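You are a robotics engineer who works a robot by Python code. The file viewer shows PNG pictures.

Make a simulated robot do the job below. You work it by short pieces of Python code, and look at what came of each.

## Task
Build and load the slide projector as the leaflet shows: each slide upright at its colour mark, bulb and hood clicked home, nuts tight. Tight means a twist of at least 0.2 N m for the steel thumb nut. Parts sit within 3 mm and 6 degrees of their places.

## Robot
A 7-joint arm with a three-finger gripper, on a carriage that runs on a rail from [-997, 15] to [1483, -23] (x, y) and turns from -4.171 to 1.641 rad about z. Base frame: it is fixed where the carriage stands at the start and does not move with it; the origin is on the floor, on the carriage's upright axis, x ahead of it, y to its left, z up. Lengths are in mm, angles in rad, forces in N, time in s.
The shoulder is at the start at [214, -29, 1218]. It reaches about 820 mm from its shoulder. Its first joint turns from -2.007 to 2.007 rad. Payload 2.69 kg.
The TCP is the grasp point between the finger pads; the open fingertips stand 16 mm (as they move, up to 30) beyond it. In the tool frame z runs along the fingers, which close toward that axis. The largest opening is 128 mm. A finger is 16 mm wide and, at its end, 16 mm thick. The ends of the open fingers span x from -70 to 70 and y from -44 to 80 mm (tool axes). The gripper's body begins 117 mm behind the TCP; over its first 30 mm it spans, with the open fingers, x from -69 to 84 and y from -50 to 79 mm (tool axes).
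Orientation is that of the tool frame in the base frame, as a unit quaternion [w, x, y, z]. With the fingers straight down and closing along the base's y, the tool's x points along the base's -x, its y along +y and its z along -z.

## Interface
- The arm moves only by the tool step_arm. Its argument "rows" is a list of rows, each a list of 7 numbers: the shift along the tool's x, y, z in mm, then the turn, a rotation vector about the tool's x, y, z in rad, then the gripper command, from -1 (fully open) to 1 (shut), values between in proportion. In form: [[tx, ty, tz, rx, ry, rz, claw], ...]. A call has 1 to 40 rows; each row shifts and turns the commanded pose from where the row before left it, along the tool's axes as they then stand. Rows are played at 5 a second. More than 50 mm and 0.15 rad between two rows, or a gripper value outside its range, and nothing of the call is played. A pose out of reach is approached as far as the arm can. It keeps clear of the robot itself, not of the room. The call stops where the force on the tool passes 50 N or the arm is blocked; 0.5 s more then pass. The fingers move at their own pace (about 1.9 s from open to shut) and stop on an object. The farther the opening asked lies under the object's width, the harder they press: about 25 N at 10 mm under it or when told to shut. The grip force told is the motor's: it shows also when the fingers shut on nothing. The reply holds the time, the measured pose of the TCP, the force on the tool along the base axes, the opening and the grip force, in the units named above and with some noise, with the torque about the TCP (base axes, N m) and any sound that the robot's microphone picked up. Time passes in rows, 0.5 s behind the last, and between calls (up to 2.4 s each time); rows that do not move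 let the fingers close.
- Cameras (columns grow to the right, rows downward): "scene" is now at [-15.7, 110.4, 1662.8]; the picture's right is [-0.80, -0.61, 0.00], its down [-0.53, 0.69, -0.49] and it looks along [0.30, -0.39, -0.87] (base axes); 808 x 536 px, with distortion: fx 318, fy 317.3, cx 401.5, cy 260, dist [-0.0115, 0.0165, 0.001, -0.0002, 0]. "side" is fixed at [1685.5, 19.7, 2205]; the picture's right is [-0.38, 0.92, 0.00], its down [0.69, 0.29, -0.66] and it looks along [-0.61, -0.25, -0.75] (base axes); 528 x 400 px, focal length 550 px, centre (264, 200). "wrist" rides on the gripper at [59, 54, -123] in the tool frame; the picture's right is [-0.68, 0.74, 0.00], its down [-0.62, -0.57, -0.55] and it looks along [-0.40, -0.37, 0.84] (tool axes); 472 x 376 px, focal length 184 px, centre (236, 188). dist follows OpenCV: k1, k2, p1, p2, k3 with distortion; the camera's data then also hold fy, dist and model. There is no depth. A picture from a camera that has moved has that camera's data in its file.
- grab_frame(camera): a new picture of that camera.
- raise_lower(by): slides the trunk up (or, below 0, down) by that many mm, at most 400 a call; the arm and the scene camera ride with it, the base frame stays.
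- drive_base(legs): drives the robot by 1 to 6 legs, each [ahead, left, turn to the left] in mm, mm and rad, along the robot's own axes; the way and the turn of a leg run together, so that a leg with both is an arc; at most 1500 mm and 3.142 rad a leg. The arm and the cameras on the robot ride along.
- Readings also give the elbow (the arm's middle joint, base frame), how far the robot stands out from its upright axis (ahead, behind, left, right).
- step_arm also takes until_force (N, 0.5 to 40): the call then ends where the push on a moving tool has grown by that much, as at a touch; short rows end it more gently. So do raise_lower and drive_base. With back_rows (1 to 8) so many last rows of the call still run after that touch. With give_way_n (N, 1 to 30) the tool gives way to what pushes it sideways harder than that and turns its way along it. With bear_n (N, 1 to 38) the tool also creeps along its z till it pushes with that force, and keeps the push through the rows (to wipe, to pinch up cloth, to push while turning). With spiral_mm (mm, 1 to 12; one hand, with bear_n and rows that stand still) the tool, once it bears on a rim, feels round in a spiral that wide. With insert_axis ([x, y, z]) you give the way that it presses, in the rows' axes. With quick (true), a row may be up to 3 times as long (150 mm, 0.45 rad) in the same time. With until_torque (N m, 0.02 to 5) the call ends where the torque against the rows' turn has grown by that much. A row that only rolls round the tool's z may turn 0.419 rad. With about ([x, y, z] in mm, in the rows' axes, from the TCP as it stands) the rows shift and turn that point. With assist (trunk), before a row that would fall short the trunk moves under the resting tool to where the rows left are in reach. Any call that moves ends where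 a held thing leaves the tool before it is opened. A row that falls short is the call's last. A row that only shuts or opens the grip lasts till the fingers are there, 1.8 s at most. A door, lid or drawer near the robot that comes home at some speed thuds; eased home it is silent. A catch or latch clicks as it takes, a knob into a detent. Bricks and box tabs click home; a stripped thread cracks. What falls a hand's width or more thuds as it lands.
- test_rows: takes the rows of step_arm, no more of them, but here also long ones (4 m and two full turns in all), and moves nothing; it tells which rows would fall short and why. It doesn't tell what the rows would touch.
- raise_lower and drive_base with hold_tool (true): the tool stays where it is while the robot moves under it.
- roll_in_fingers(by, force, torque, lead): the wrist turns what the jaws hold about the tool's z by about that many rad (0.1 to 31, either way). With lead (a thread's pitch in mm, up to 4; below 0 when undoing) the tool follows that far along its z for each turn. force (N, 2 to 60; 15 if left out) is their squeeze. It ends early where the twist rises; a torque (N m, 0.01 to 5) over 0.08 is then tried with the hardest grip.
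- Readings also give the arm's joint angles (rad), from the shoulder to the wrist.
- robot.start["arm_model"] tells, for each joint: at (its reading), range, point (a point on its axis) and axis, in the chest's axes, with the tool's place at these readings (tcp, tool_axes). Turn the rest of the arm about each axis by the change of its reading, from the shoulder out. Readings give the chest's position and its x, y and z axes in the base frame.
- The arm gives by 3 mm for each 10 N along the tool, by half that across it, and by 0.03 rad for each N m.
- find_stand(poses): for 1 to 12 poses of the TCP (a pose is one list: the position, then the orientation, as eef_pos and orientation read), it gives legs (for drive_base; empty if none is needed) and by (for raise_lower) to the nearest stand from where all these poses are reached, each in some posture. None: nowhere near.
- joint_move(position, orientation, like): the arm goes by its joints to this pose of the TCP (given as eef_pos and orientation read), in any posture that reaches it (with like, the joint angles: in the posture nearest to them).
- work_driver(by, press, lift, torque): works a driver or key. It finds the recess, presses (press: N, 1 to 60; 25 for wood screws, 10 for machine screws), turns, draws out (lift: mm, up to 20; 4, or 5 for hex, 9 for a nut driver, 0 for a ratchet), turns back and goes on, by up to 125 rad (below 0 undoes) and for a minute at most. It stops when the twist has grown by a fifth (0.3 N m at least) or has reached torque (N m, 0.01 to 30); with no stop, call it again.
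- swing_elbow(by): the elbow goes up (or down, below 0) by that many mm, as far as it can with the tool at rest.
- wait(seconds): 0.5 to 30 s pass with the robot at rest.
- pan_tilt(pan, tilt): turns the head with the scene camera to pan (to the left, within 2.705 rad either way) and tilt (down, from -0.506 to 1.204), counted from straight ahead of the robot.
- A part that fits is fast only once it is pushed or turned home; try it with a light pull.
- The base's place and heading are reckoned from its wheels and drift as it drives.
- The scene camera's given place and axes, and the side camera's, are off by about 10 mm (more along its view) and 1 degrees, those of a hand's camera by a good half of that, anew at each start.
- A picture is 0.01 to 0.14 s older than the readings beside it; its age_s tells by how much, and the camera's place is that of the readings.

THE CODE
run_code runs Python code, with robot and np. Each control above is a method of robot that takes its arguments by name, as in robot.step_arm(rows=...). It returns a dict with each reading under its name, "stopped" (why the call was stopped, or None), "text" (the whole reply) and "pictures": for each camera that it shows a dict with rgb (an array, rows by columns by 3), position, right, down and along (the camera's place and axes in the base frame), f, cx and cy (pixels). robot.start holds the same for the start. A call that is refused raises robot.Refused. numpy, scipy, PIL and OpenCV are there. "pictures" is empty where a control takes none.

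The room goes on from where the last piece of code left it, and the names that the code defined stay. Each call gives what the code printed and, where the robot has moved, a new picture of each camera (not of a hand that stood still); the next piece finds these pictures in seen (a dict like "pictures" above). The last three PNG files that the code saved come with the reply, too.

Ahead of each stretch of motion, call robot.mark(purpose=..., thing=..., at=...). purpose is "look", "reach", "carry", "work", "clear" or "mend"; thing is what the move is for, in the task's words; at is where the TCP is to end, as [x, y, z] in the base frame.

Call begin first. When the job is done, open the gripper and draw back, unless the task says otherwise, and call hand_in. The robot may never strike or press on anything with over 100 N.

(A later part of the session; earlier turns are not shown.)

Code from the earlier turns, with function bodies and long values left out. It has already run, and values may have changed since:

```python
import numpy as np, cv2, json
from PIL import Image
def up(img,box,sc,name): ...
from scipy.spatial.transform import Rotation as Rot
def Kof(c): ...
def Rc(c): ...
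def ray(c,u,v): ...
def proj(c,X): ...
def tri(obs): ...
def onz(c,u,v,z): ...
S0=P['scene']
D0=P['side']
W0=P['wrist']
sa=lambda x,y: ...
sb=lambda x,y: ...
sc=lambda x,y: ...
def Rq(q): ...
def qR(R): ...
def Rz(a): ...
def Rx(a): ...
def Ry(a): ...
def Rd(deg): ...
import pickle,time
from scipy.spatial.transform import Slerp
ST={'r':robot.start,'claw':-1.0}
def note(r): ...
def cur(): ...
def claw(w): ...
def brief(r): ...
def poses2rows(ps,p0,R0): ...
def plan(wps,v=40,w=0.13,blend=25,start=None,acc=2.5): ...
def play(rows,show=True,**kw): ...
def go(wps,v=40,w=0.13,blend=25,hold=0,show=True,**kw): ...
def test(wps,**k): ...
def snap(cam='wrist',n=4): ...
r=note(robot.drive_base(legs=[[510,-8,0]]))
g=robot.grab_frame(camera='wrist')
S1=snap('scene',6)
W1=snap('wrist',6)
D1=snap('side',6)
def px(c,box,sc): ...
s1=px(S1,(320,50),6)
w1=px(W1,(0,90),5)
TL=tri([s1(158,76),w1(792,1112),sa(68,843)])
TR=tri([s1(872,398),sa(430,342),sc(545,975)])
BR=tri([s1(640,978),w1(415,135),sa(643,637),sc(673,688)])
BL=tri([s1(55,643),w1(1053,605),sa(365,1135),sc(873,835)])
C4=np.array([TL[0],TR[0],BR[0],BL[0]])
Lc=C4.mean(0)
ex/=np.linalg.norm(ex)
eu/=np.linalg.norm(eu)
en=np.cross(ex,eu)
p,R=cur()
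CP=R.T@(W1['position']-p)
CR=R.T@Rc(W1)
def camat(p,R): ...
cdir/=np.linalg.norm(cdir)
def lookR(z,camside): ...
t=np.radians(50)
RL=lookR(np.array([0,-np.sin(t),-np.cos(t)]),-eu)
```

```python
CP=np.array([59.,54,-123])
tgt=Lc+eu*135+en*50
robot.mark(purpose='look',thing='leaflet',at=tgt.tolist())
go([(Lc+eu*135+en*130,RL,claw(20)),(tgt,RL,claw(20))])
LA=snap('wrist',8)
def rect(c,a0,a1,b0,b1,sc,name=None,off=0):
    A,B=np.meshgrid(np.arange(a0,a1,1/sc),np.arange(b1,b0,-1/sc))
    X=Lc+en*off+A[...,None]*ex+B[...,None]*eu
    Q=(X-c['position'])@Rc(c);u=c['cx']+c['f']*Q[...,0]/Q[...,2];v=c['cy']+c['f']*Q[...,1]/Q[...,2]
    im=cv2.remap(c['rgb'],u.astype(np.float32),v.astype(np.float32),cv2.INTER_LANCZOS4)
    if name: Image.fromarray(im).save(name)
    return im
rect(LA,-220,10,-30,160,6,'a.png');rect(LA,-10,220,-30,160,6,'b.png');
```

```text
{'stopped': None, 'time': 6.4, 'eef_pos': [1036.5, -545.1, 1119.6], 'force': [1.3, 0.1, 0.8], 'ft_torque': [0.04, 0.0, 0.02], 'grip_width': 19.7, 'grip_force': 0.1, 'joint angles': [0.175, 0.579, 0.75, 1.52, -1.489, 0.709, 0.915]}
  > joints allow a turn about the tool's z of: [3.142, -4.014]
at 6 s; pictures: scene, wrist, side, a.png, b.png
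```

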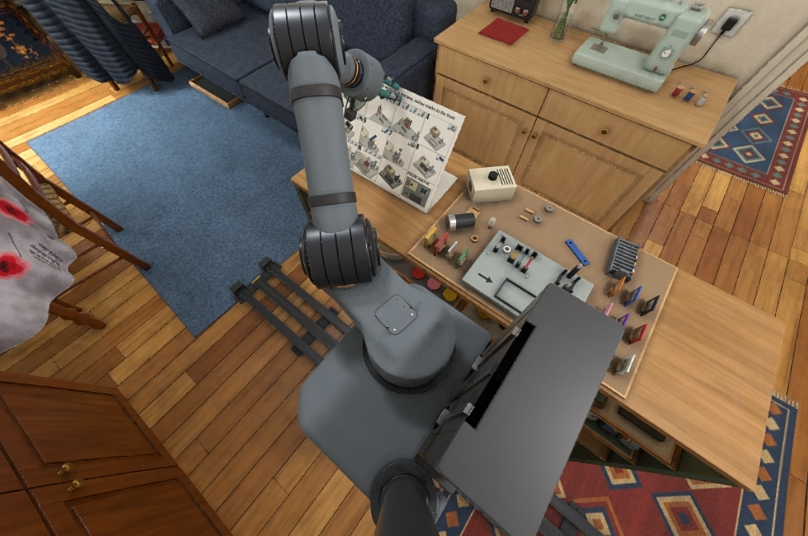

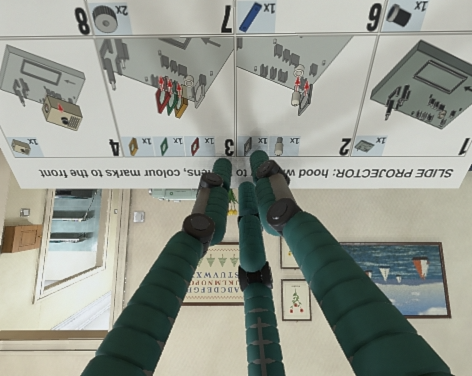

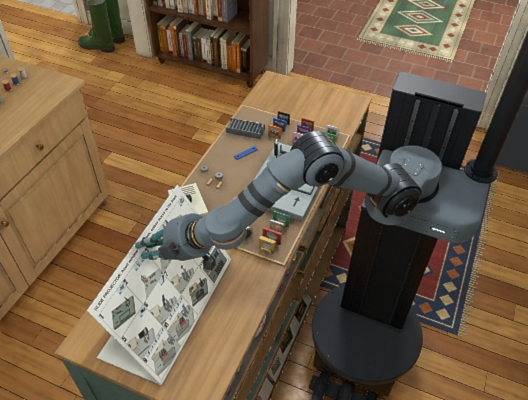

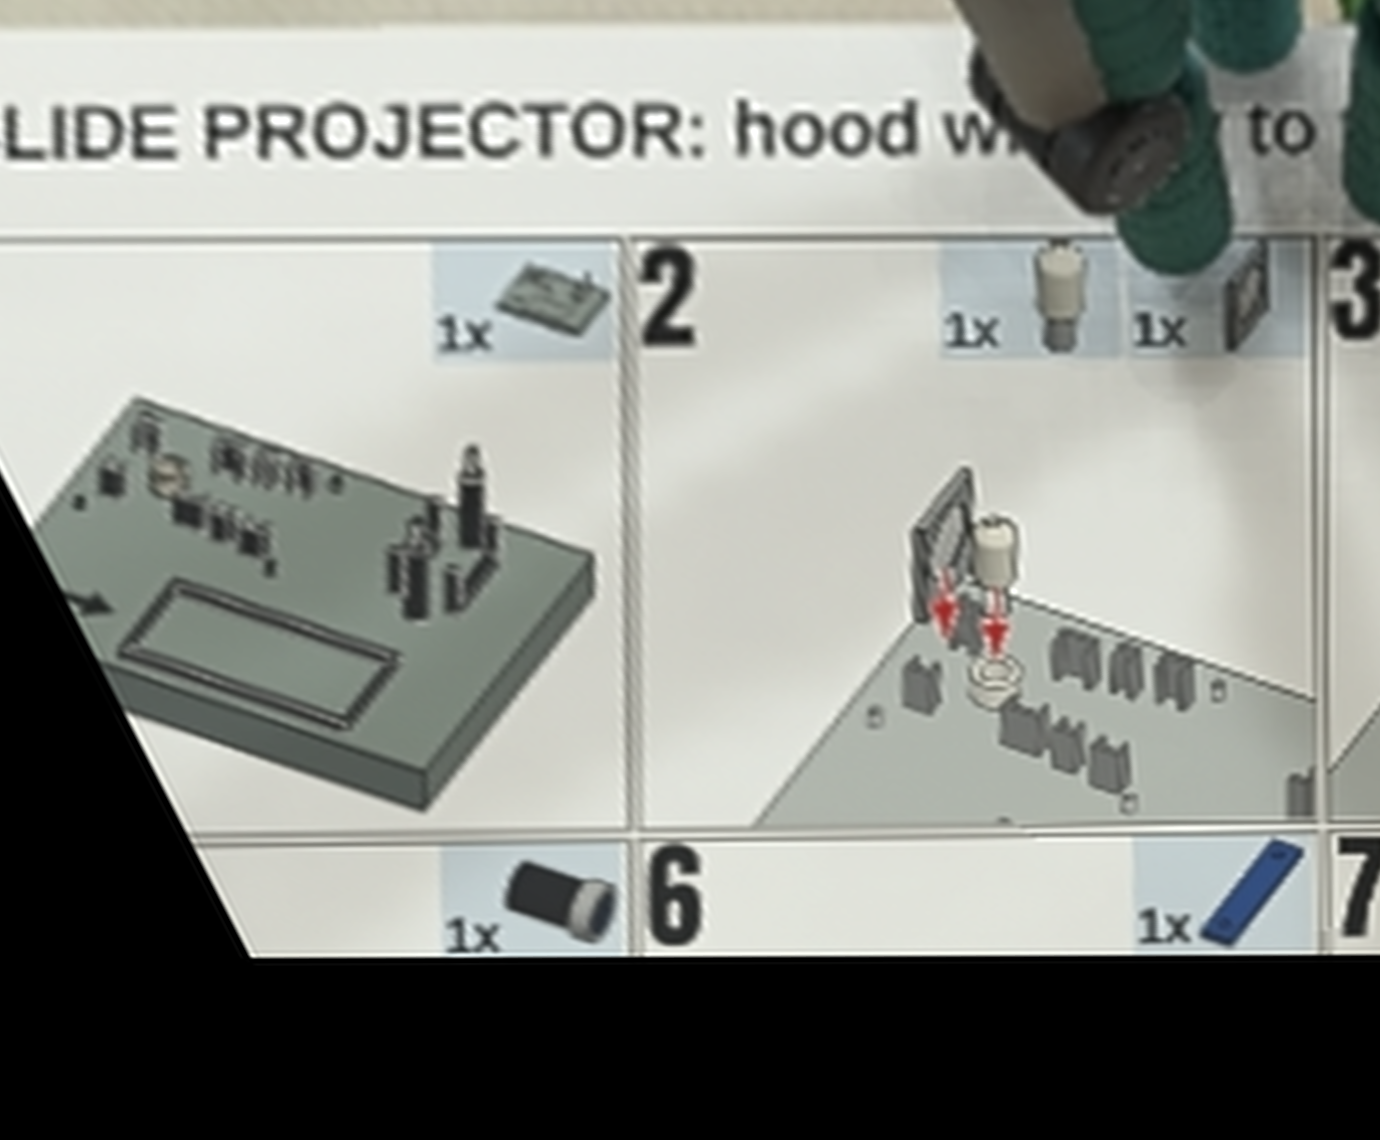

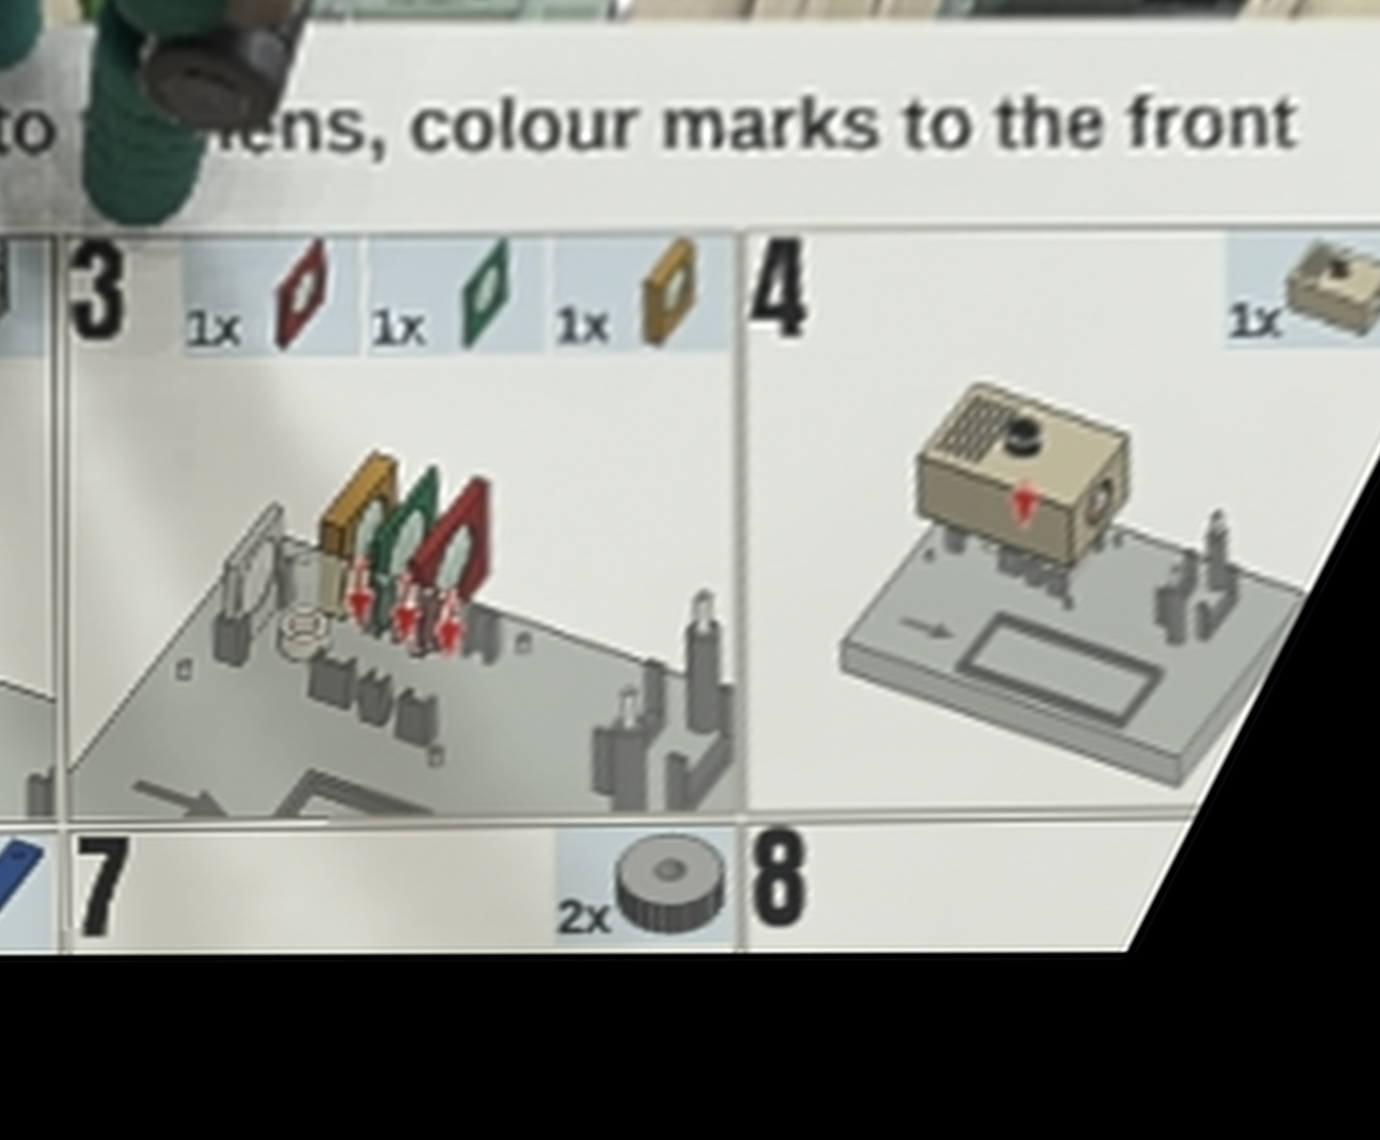

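```python
tgt=Lc+eu*40+en*50
robot.mark(purpose='look',thing='leaflet',at=tgt.tolist())
go([(tgt,RL,None)]);LB=snap('wrist',8)
tgt=Lc+eu*-58+en*48
robot.mark(purpose='look',thing='leaflet',at=tgt.tolist())
go([(tgt,RL,None)]);LC=snap('wrist',8)
rect(LB,-220,220,-65,35,4,'a.png');rect(LC,-220,10,-160,-35,7,'b.png');rect(LC,-10,220,-160,-35,7,'c.png');
```

```text
{'stopped': None, 'time': 7.8, 'eef_pos': [1035.2, -496.8, 1040.9], 'force': [0.4, 0.0, -0.6], 'ft_torque': [0.01, -0.03, -0.03], 'grip_width': 19.7, 'grip_force': 0.1, 'joint angles': [-0.038, 0.771, 0.89, 1.644, -1.857, 0.7, 1.384]}
  > joints allow a turn about the tool's z of: [2.967, -4.538]
{'stopped': None, 'time': 9.1, 'eef_pos': [1036.2, -449.3, 953.6], 'force': [-0.4, -0.7, 0.7], 'ft_torque': [-0.01, -0.03, -0.01], 'grip_width': 19.7, 'grip_force': 0.0, 'joint angles': [-0.192, 0.876, 1.105, 1.641, -2.11, 0.775, 1.709]}
  > joints allow a turn about the tool's z of: [2.793, -4.887]
at 9 s; pictures: scene, wrist, side, a.png, b.png, c.png
```

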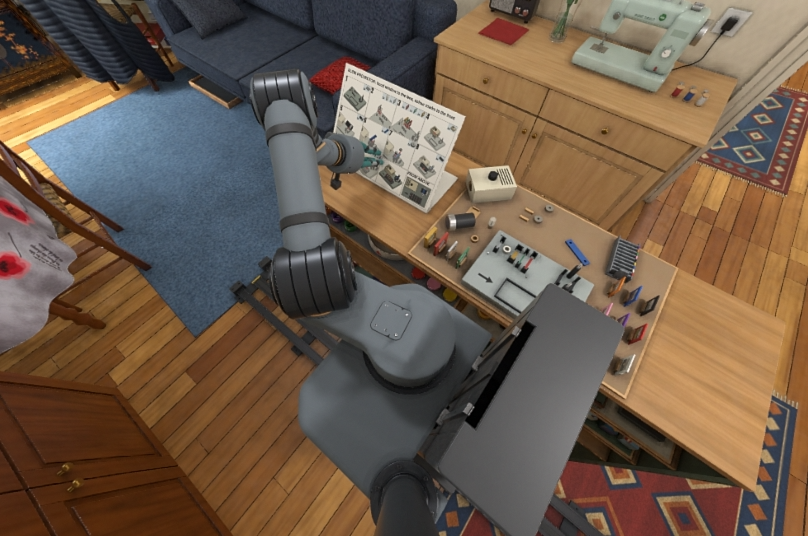

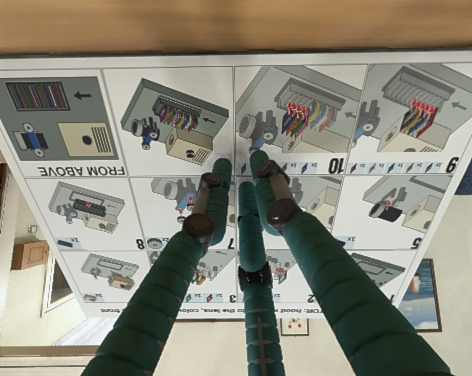

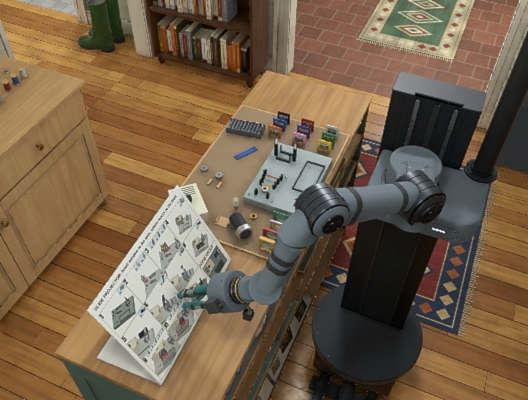

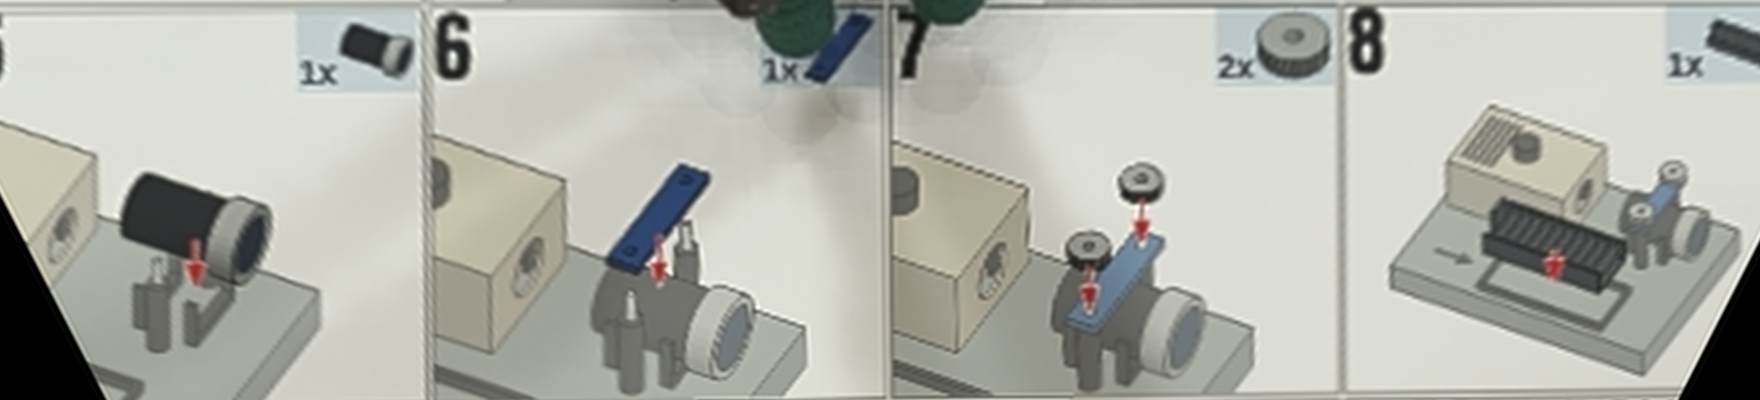

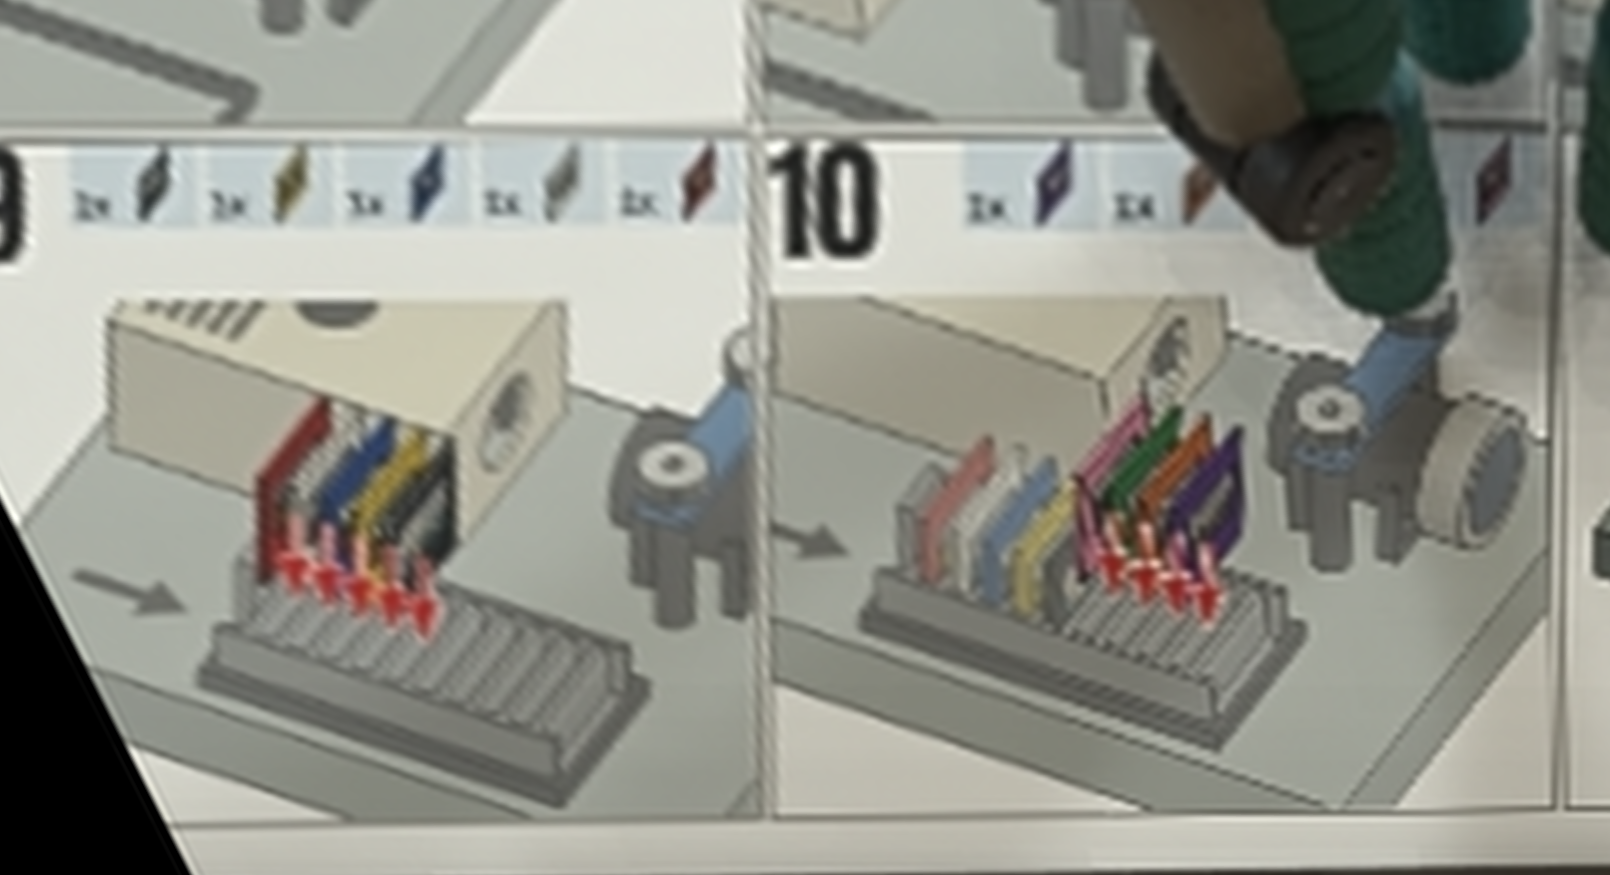

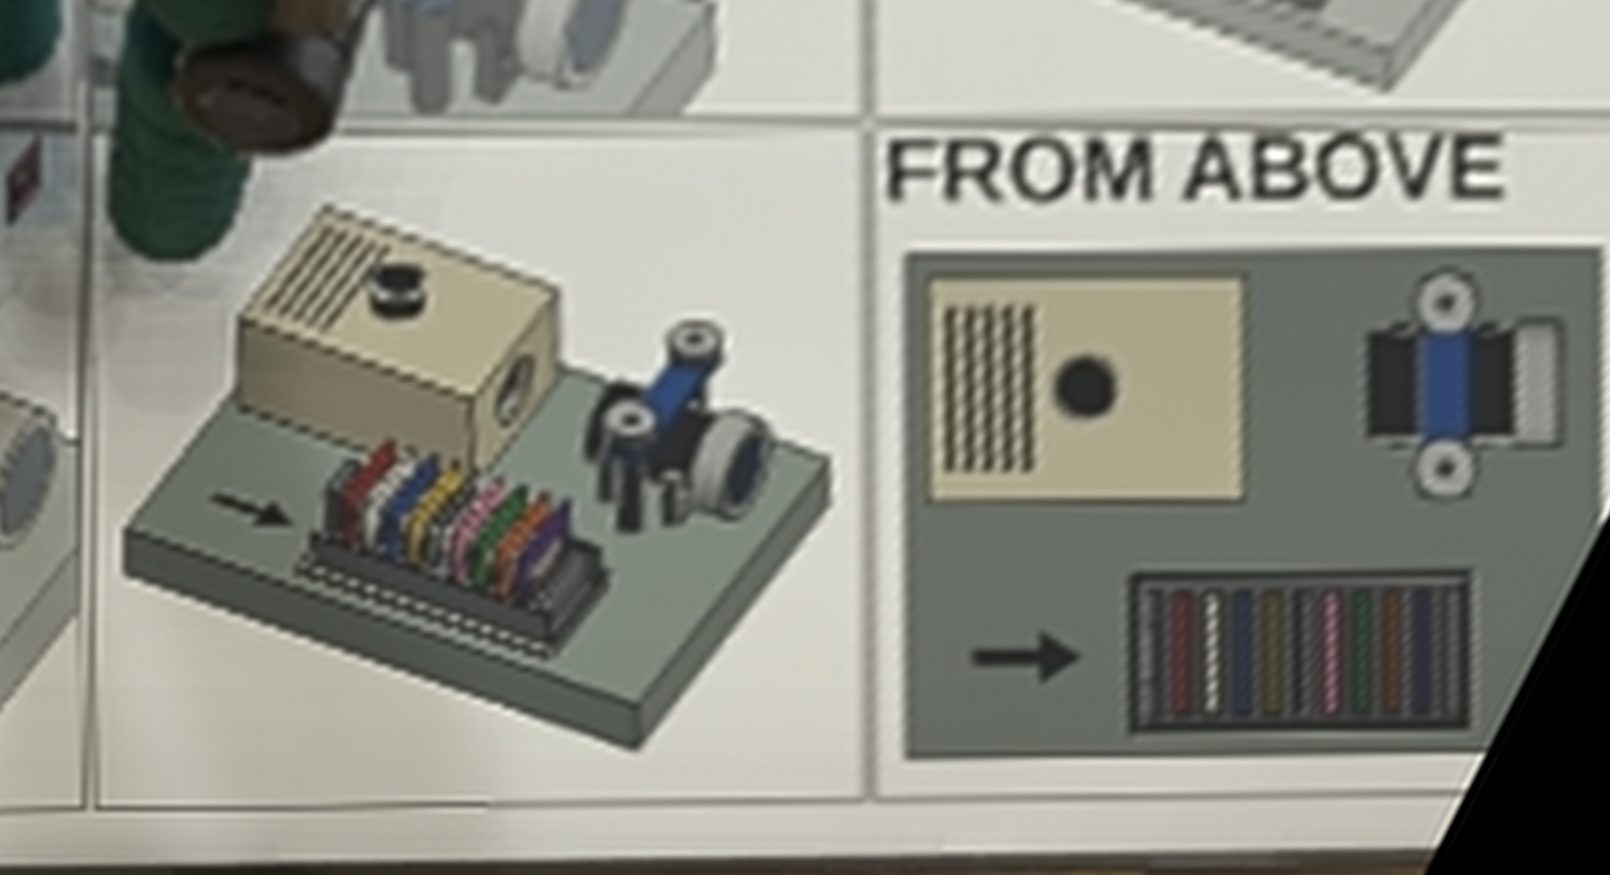

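```python
rect(LC,112,222,-150,-55,14,'a.png');rect(LC,0,112,-150,-55,14,'b.png');rect(LB,100,222,-65,35,12,'c.png');
pickle.dump(dict(LA=LA,LB=LB,LC=LC,S0=S0,W0=W0,D0=D0,S1=S1,W1=W1,D1=D1),open('leaf.pkl','wb'))
```

```text
at 9 s; pictures: a.png, b.png, c.png
```

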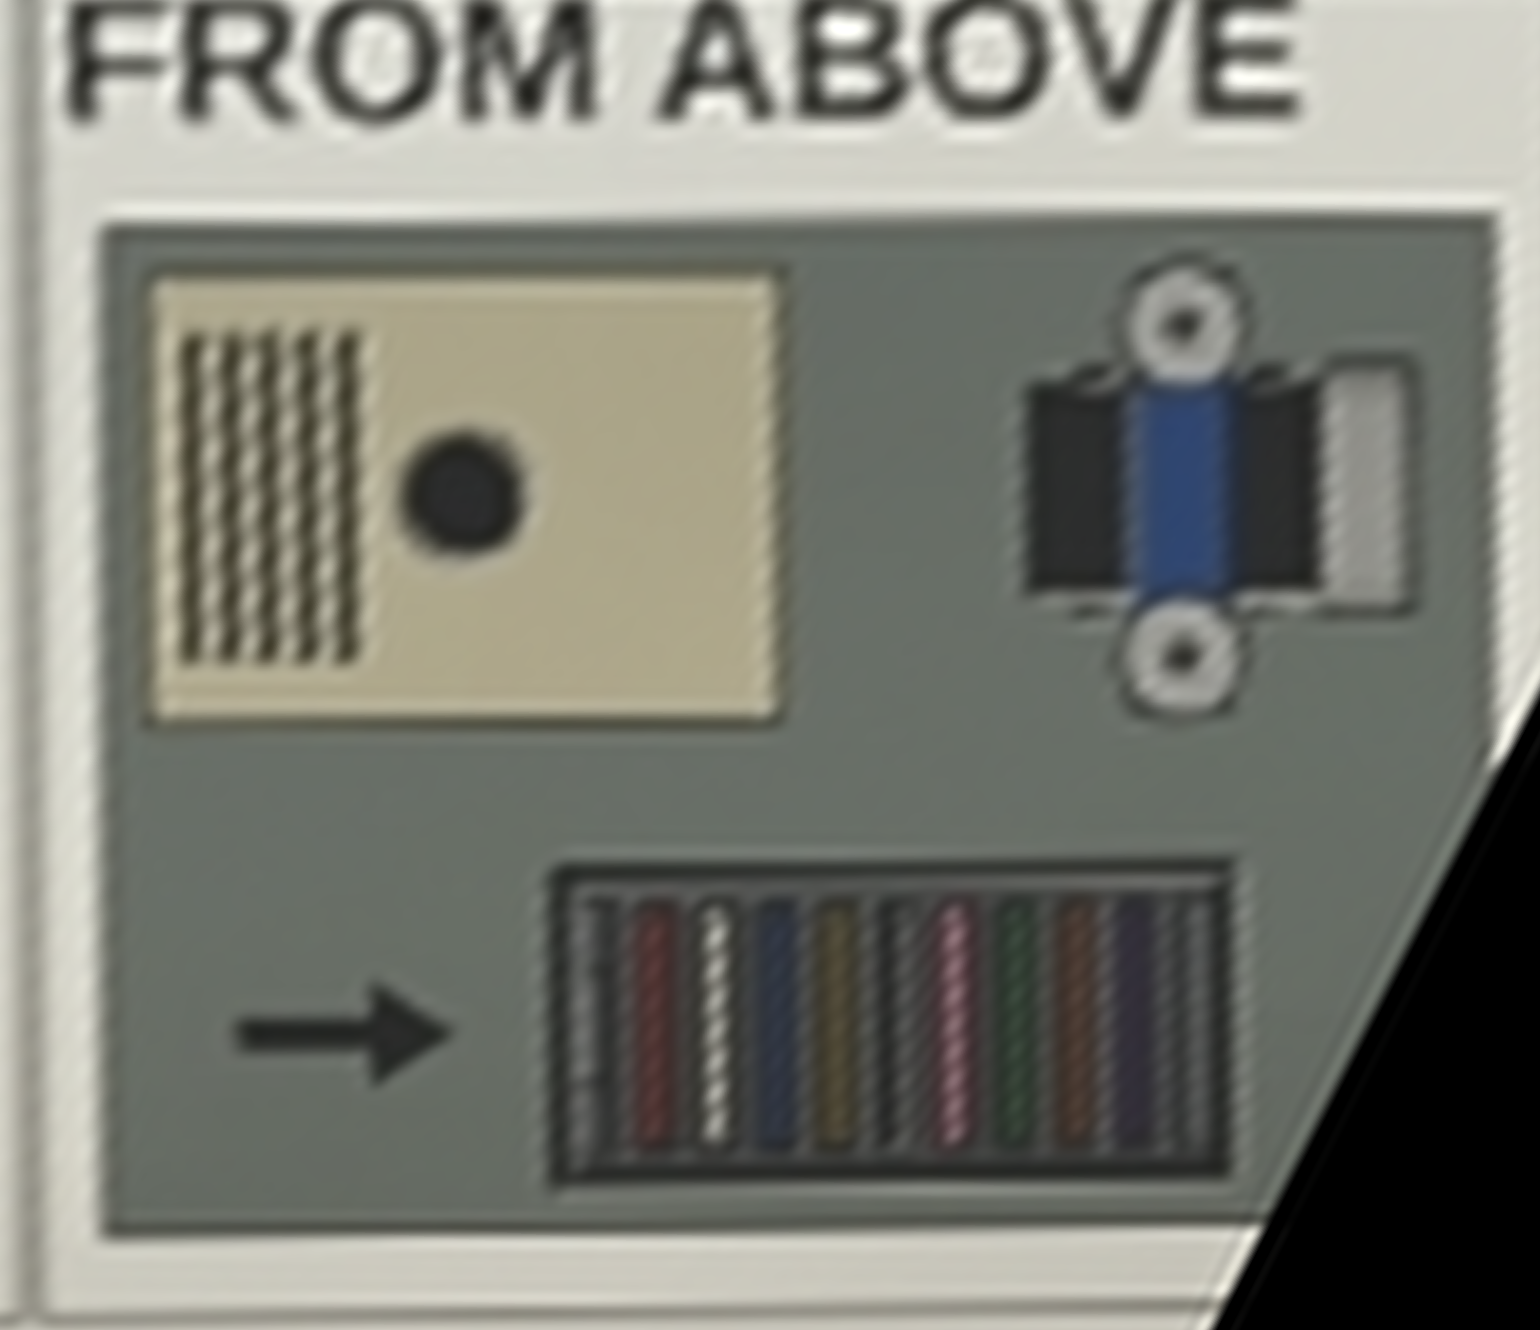

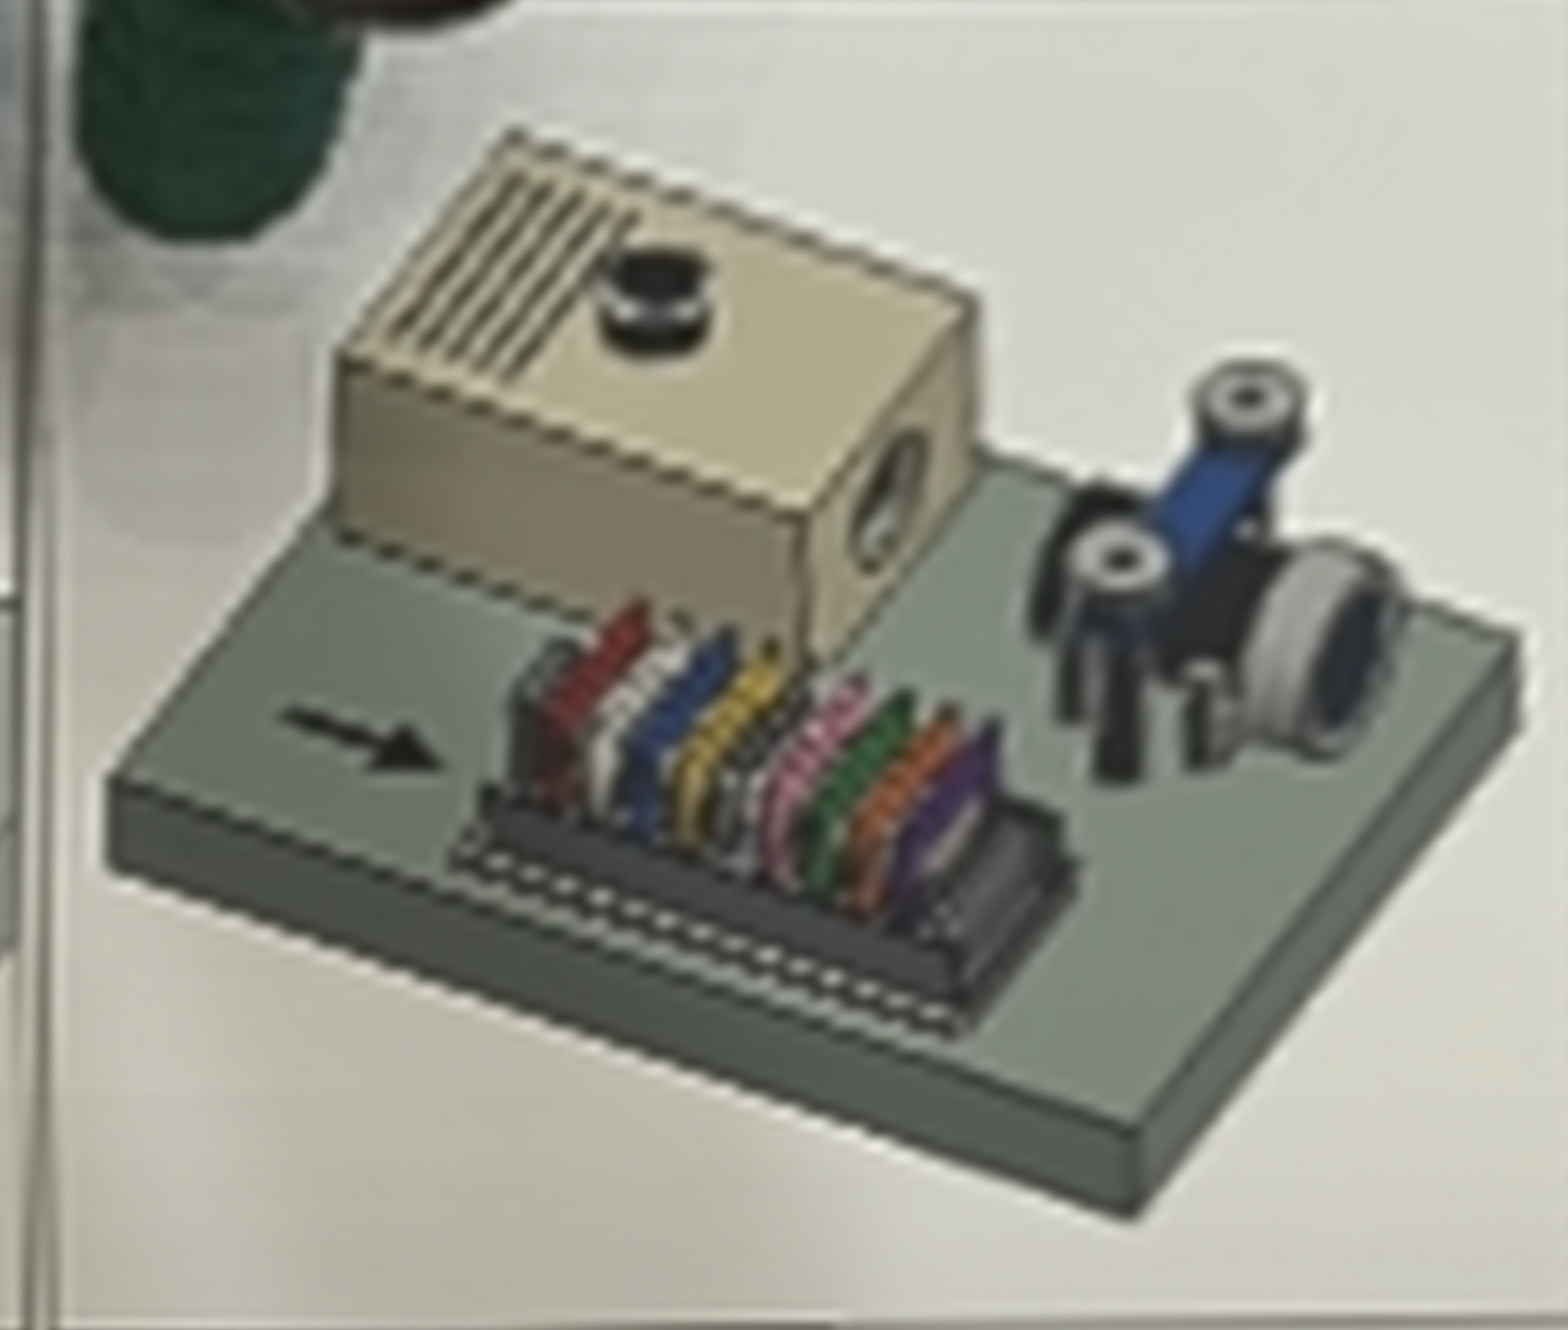

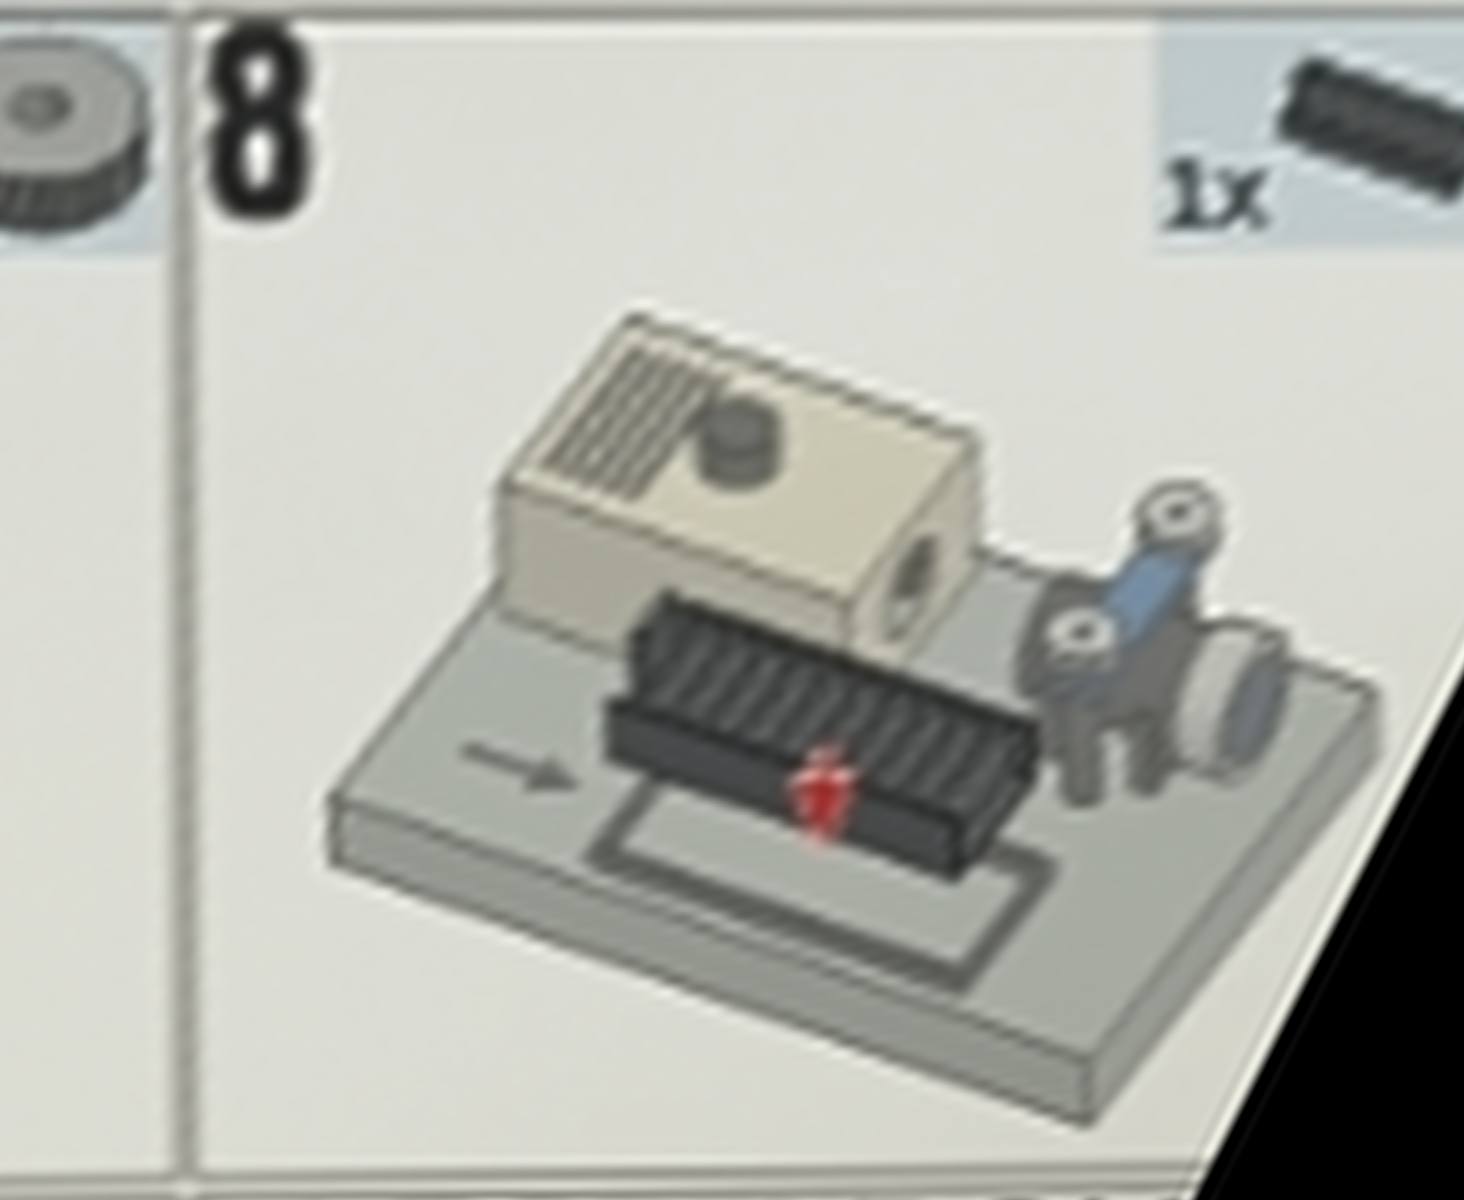

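```python
for i in range(4):
    c=robot.grab_frame(camera='wrist')['pictures']['wrist'];print(c['position'],c['right'].tolist(),c['along'].tolist(),c['f'])
AM=robot.start['arm_model']
def fk(q,r=None):
    r=r or ST['r']
    p=np.array(AM['tcp'],float);R=np.array(AM['tool_axes'],float).T
    for i in range(6,-1,-1):
        a=np.array(AM['axis'][i],float);a/=np.linalg.norm(a);o=np.array(AM['point'][i],float)
        Q=Rot.from_rotvec(a*(q[i]-AM['at'][i])).as_matrix();p=o+Q@(p-o);R=Q@R
    C=np.array(r['chest axes']).T
    return np.array(r['chest position'])+C@p,C@R
p,R=fk(ST['r']['joint angles']);print(p,ST['r']['eef_pos'],c['position']-cur()[1]@CP)
for c in(W0,W1,LA,LB,LC):
    if 'tR' in c: print(c['tR'].T@(c['position']-c['tp']),Rot.from_matrix(c['tR'].T@Rc(c)).as_rotvec()*1000)
print(ST['r']['text'])
```

```text
[1035.7 -302.6  970.1] [1.0, -0.0019, 0.0063] [-0.0011, -0.9929, -0.1191] 184.3
[1035.7 -302.6  970.1] [1.0, -0.0019, 0.0063] [-0.0011, -0.9929, -0.1191] 184.3
[1035.7 -302.6  970.1] [1.0, -0.0019, 0.0063] [-0.0011, -0.9929, -0.1191] 184.3
[1035.7 -302.6  970.1] [1.0, -0.0019, 0.0063] [-0.0011, -0.9929, -0.1191] 184.3
[1035.48 -448.51  954.02] [1036.2, -449.3, 953.6] [1035.61 -448.2   952.02]
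[  61.15   56.05 -122.52] [-293.98 -667.07 2232.65]
[  58.71   53.9  -123.97] [-293.81 -667.02 2232.66]
[  61.3    54.12 -125.18] [-290.53 -665.83 2233.89]
[  60.82   54.85 -122.82] [-293.58 -667.39 2233.59]
time: 9.1
eef_pos: [1036.2, -449.3, 953.6]
orientation: [0.172, 0.367, 0.829, -0.385]
force: [-0.4, -0.7, 0.7]
ft_torque: [-0.01, -0.03, -0.01]
grip_width: 19.7
grip_force: 0.0
joint angles: [-0.192, 0.876, 1.105, 1.641, -2.11, 0.775, 1.709]
elbow: [940.0, -157.1, 1337.8]
joints allow a turn about the tool's z of: [2.793, -4.887]
trunk travel left (down, up): [-855.0, 135.0]
robot x, y, heading: [517.5, -8.4, -0.015]
stands out: [1175.0, 1726.0, 229.0, 473.0]
chest position: [517.7, -8.7, 1238.9]
chest axes: [[0.9999, -0.0131, 0.0], [0.0131, 0.9999, 0.0], [0.0, 0.0, 1.0]]
head pan, tilt: [-0.92, 1.059]
at 9 s; pictures: none, as the robot has not moved
```

```python
az=np.radians(42.5);tl=np.radians(33.17)
cdir=np.array([np.cos(az),np.sin(az),0]);CP=cdir*80+[0,0,-122.6]
_r=np.array([-np.sin(az),np.cos(az),0]);_a=-cdir*np.sin(tl)+np.array([0,0,np.cos(tl)]);CR=np.c_[_r,np.cross(_a,_r),_a];print(CR.T)
def orth(M):
    U,_,V=np.linalg.svd(M);return U@V
def toolof(c):
    R=orth(Rc(c))@CR.T;return np.array(c['position'],float)-R@CP,R
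def cur():
    return toolof(robot.grab_frame(camera='wrist')['pictures']['wrist'])
EE=[]
def snap(cam='wrist',n=4):
    fr=[robot.grab_frame(camera=cam) for _ in range(n)]
    c=dict(fr[-1]['pictures'][cam]);c['rgb']=np.mean([f['pictures'][cam]['rgb'].astype(np.float32) for f in fr],0).round().astype(np.uint8)
    if cam=='wrist':
        c['tp'],c['tR']=toolof(c);c['gw']=ST['r']['grip_width']
        EE.append(np.r_[c['tR'].T@(np.array(ST['r']['eef_pos'])-c['tp']),1000*Rot.from_matrix(c['tR'].T@Rq(ST['r']['orientation'])).as_rotvec()])
    return c
robot.mark(purpose='reach',thing='bulb',at=[620,-420,1070])
go([([925,-135,1070],Rd(12.5),claw(40))],v=45)
r=note(robot.drive_base(legs=[[0,0,-1.047]]));print(r['text'])
V={}
V['o1']=snap('wrist',8);S2=snap('scene',6);D2=snap('side',6)
up(V['o1']['rgb'],(0,0,472,260),4,'a.png')
print(V['o1']['tp'],EE)
```

```text
[[-0.68  0.74  0.  ]
 [-0.62 -0.57 -0.55]
 [-0.4  -0.37  0.84]]
{'stopped': None, 'time': 12.2, 'eef_pos': [926.6, -136.7, 1073.6], 'force': [0.5, 0.2, 0.8], 'ft_torque': [-0.01, 0.02, 0.0], 'grip_width': 39.4, 'grip_force': 0.2, 'joint angles': [0.454, -0.199, 0.056, 2.464, -0.188, 0.723, -0.672]}
  > joints allow a turn about the tool's z of: [4.189, -2.618]
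time: 15.1
eef_pos: [607.1, -426.9, 1072.6]
orientation: [0.001, 0.405, 0.914, 0.002]
force: [-0.6, 0.1, -0.1]
ft_torque: [0.01, -0.02, -0.03]
grip_width: 39.4
grip_force: 0.1
joint angles: [0.457, -0.199, 0.058, 2.463, -0.182, 0.723, -0.679]
elbow: [567.6, -269.6, 1522.3]
trunk travel left (down, up): [-855.0, 135.0]
robot x, y, heading: [517.1, -6.6, -1.064]
stands out: [691.0, 966.0, 1080.0, 1556.0]
chest position: [517.6, -8.6, 1238.1]
chest axes: [[0.485, -0.8745, 0.0], [0.8745, 0.485, 0.0003], [-0.0002, -0.0001, 1.0]]
head pan, tilt: [-0.92, 1.059]
[ 608.51 -426.21 1073.  ] [array([ 0.43, -1.51,  0.4 , -2.22,  1.91, -1.9 ])]
at 15 s; pictures: scene, wrist, side, a.png
```

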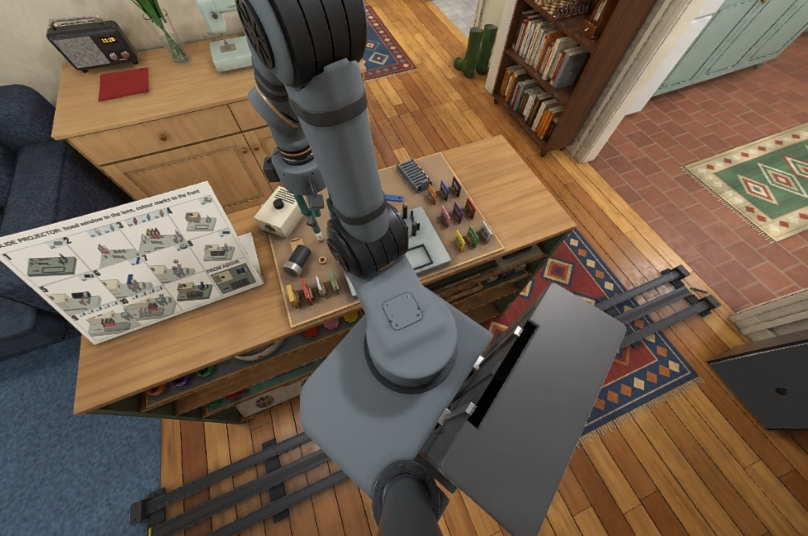

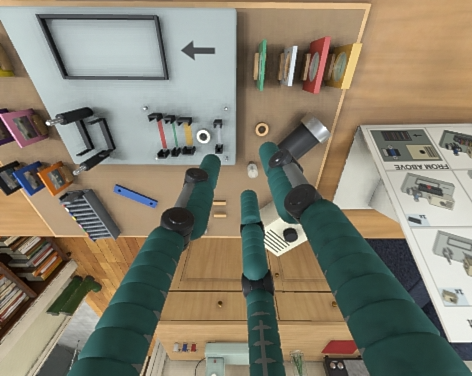

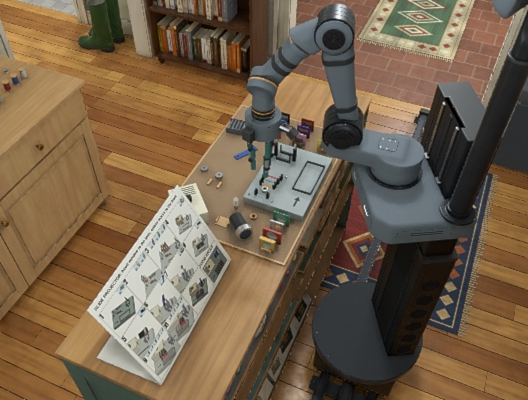

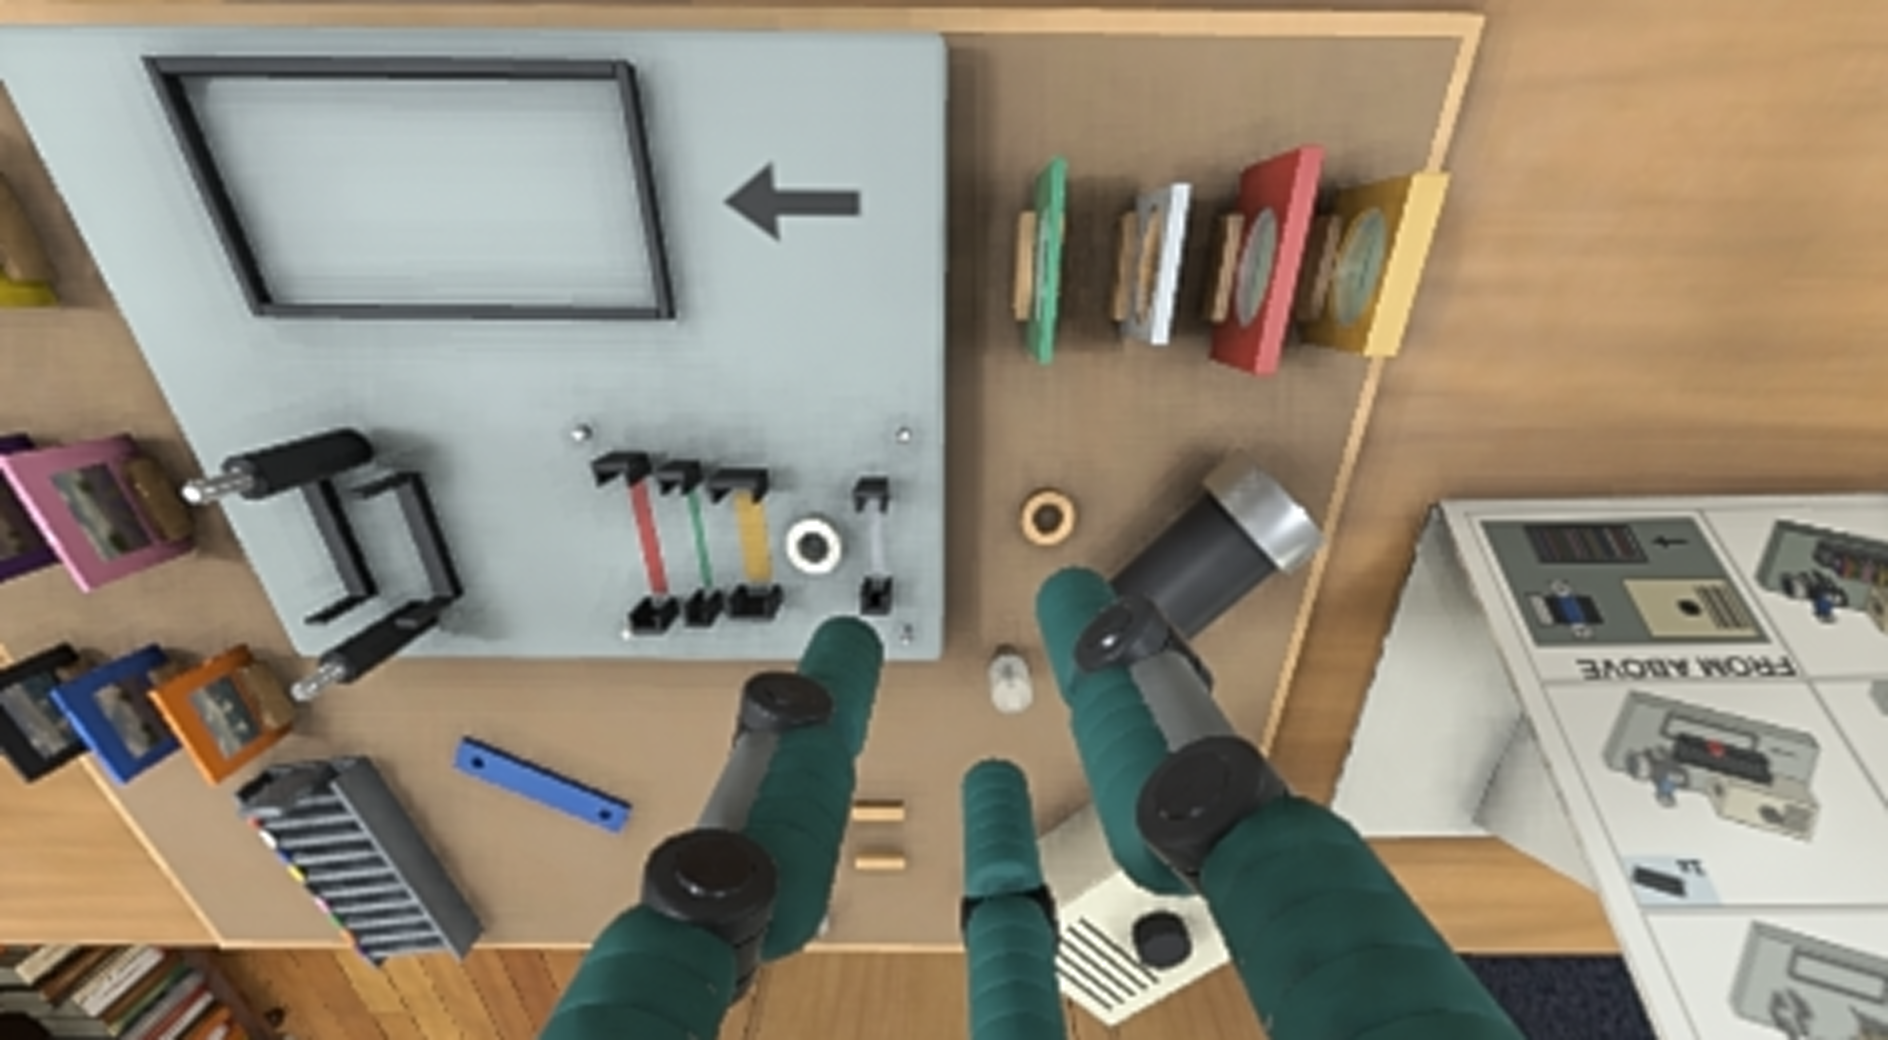

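```python
robot.mark(purpose='reach',thing='bulb',at=[634,-518,945])
go([([626,-485,1005],Rd(0),claw(44))]);V['b1']=snap('wrist',8)
go([([634,-518,950],Rd(45),claw(44))]);V['b2']=snap('wrist',8)
up(V['b1']['rgb'],(0,0,472,260),4,'a.png');up(V['b2']['rgb'],(0,0,472,260),4,'b.png')
print(V['b1']['tp'],V['b2']['tp'],EE)
```

```text
{'stopped': None, 'time': 17.4, 'eef_pos': [624.9, -486.9, 1004.6], 'force': [-0.1, -0.1, 0.1], 'ft_torque': [0.03, -0.01, 0.0], 'grip_width': 43.7, 'grip_force': 0.2, 'joint angles': [0.553, -0.36, 0.442, 2.272, -0.122, 0.499, -1.393]}
  > joints allow a turn about the tool's z of: [4.887, -1.745]
{'stopped': None, 'time': 19.5, 'eef_pos': [632.9, -517.3, 951.0], 'force': [-0.4, 0.1, 0.7], 'ft_torque': [-0.01, -0.01, -0.01], 'grip_width': 43.7, 'grip_force': 0.0, 'joint angles': [0.634, -0.468, 0.682, 2.112, -0.11, 0.407, -2.11]}
  > joints allow a turn about the tool's z of: [5.585, -0.873]
[ 625.88 -485.31 1004.15] [ 633.03 -516.72  950.21] [array([ 0.43, -1.51,  0.4 , -2.22,  1.91, -1.9 ]), array([ 0.98, -1.59, -0.46,  1.23,  0.13, -5.33]), array([ 0.5 , -0.32, -0.79, -2.16,  0.18, -3.33])]
at 19 s; pictures: scene, wrist, side, a.png, b.png
```

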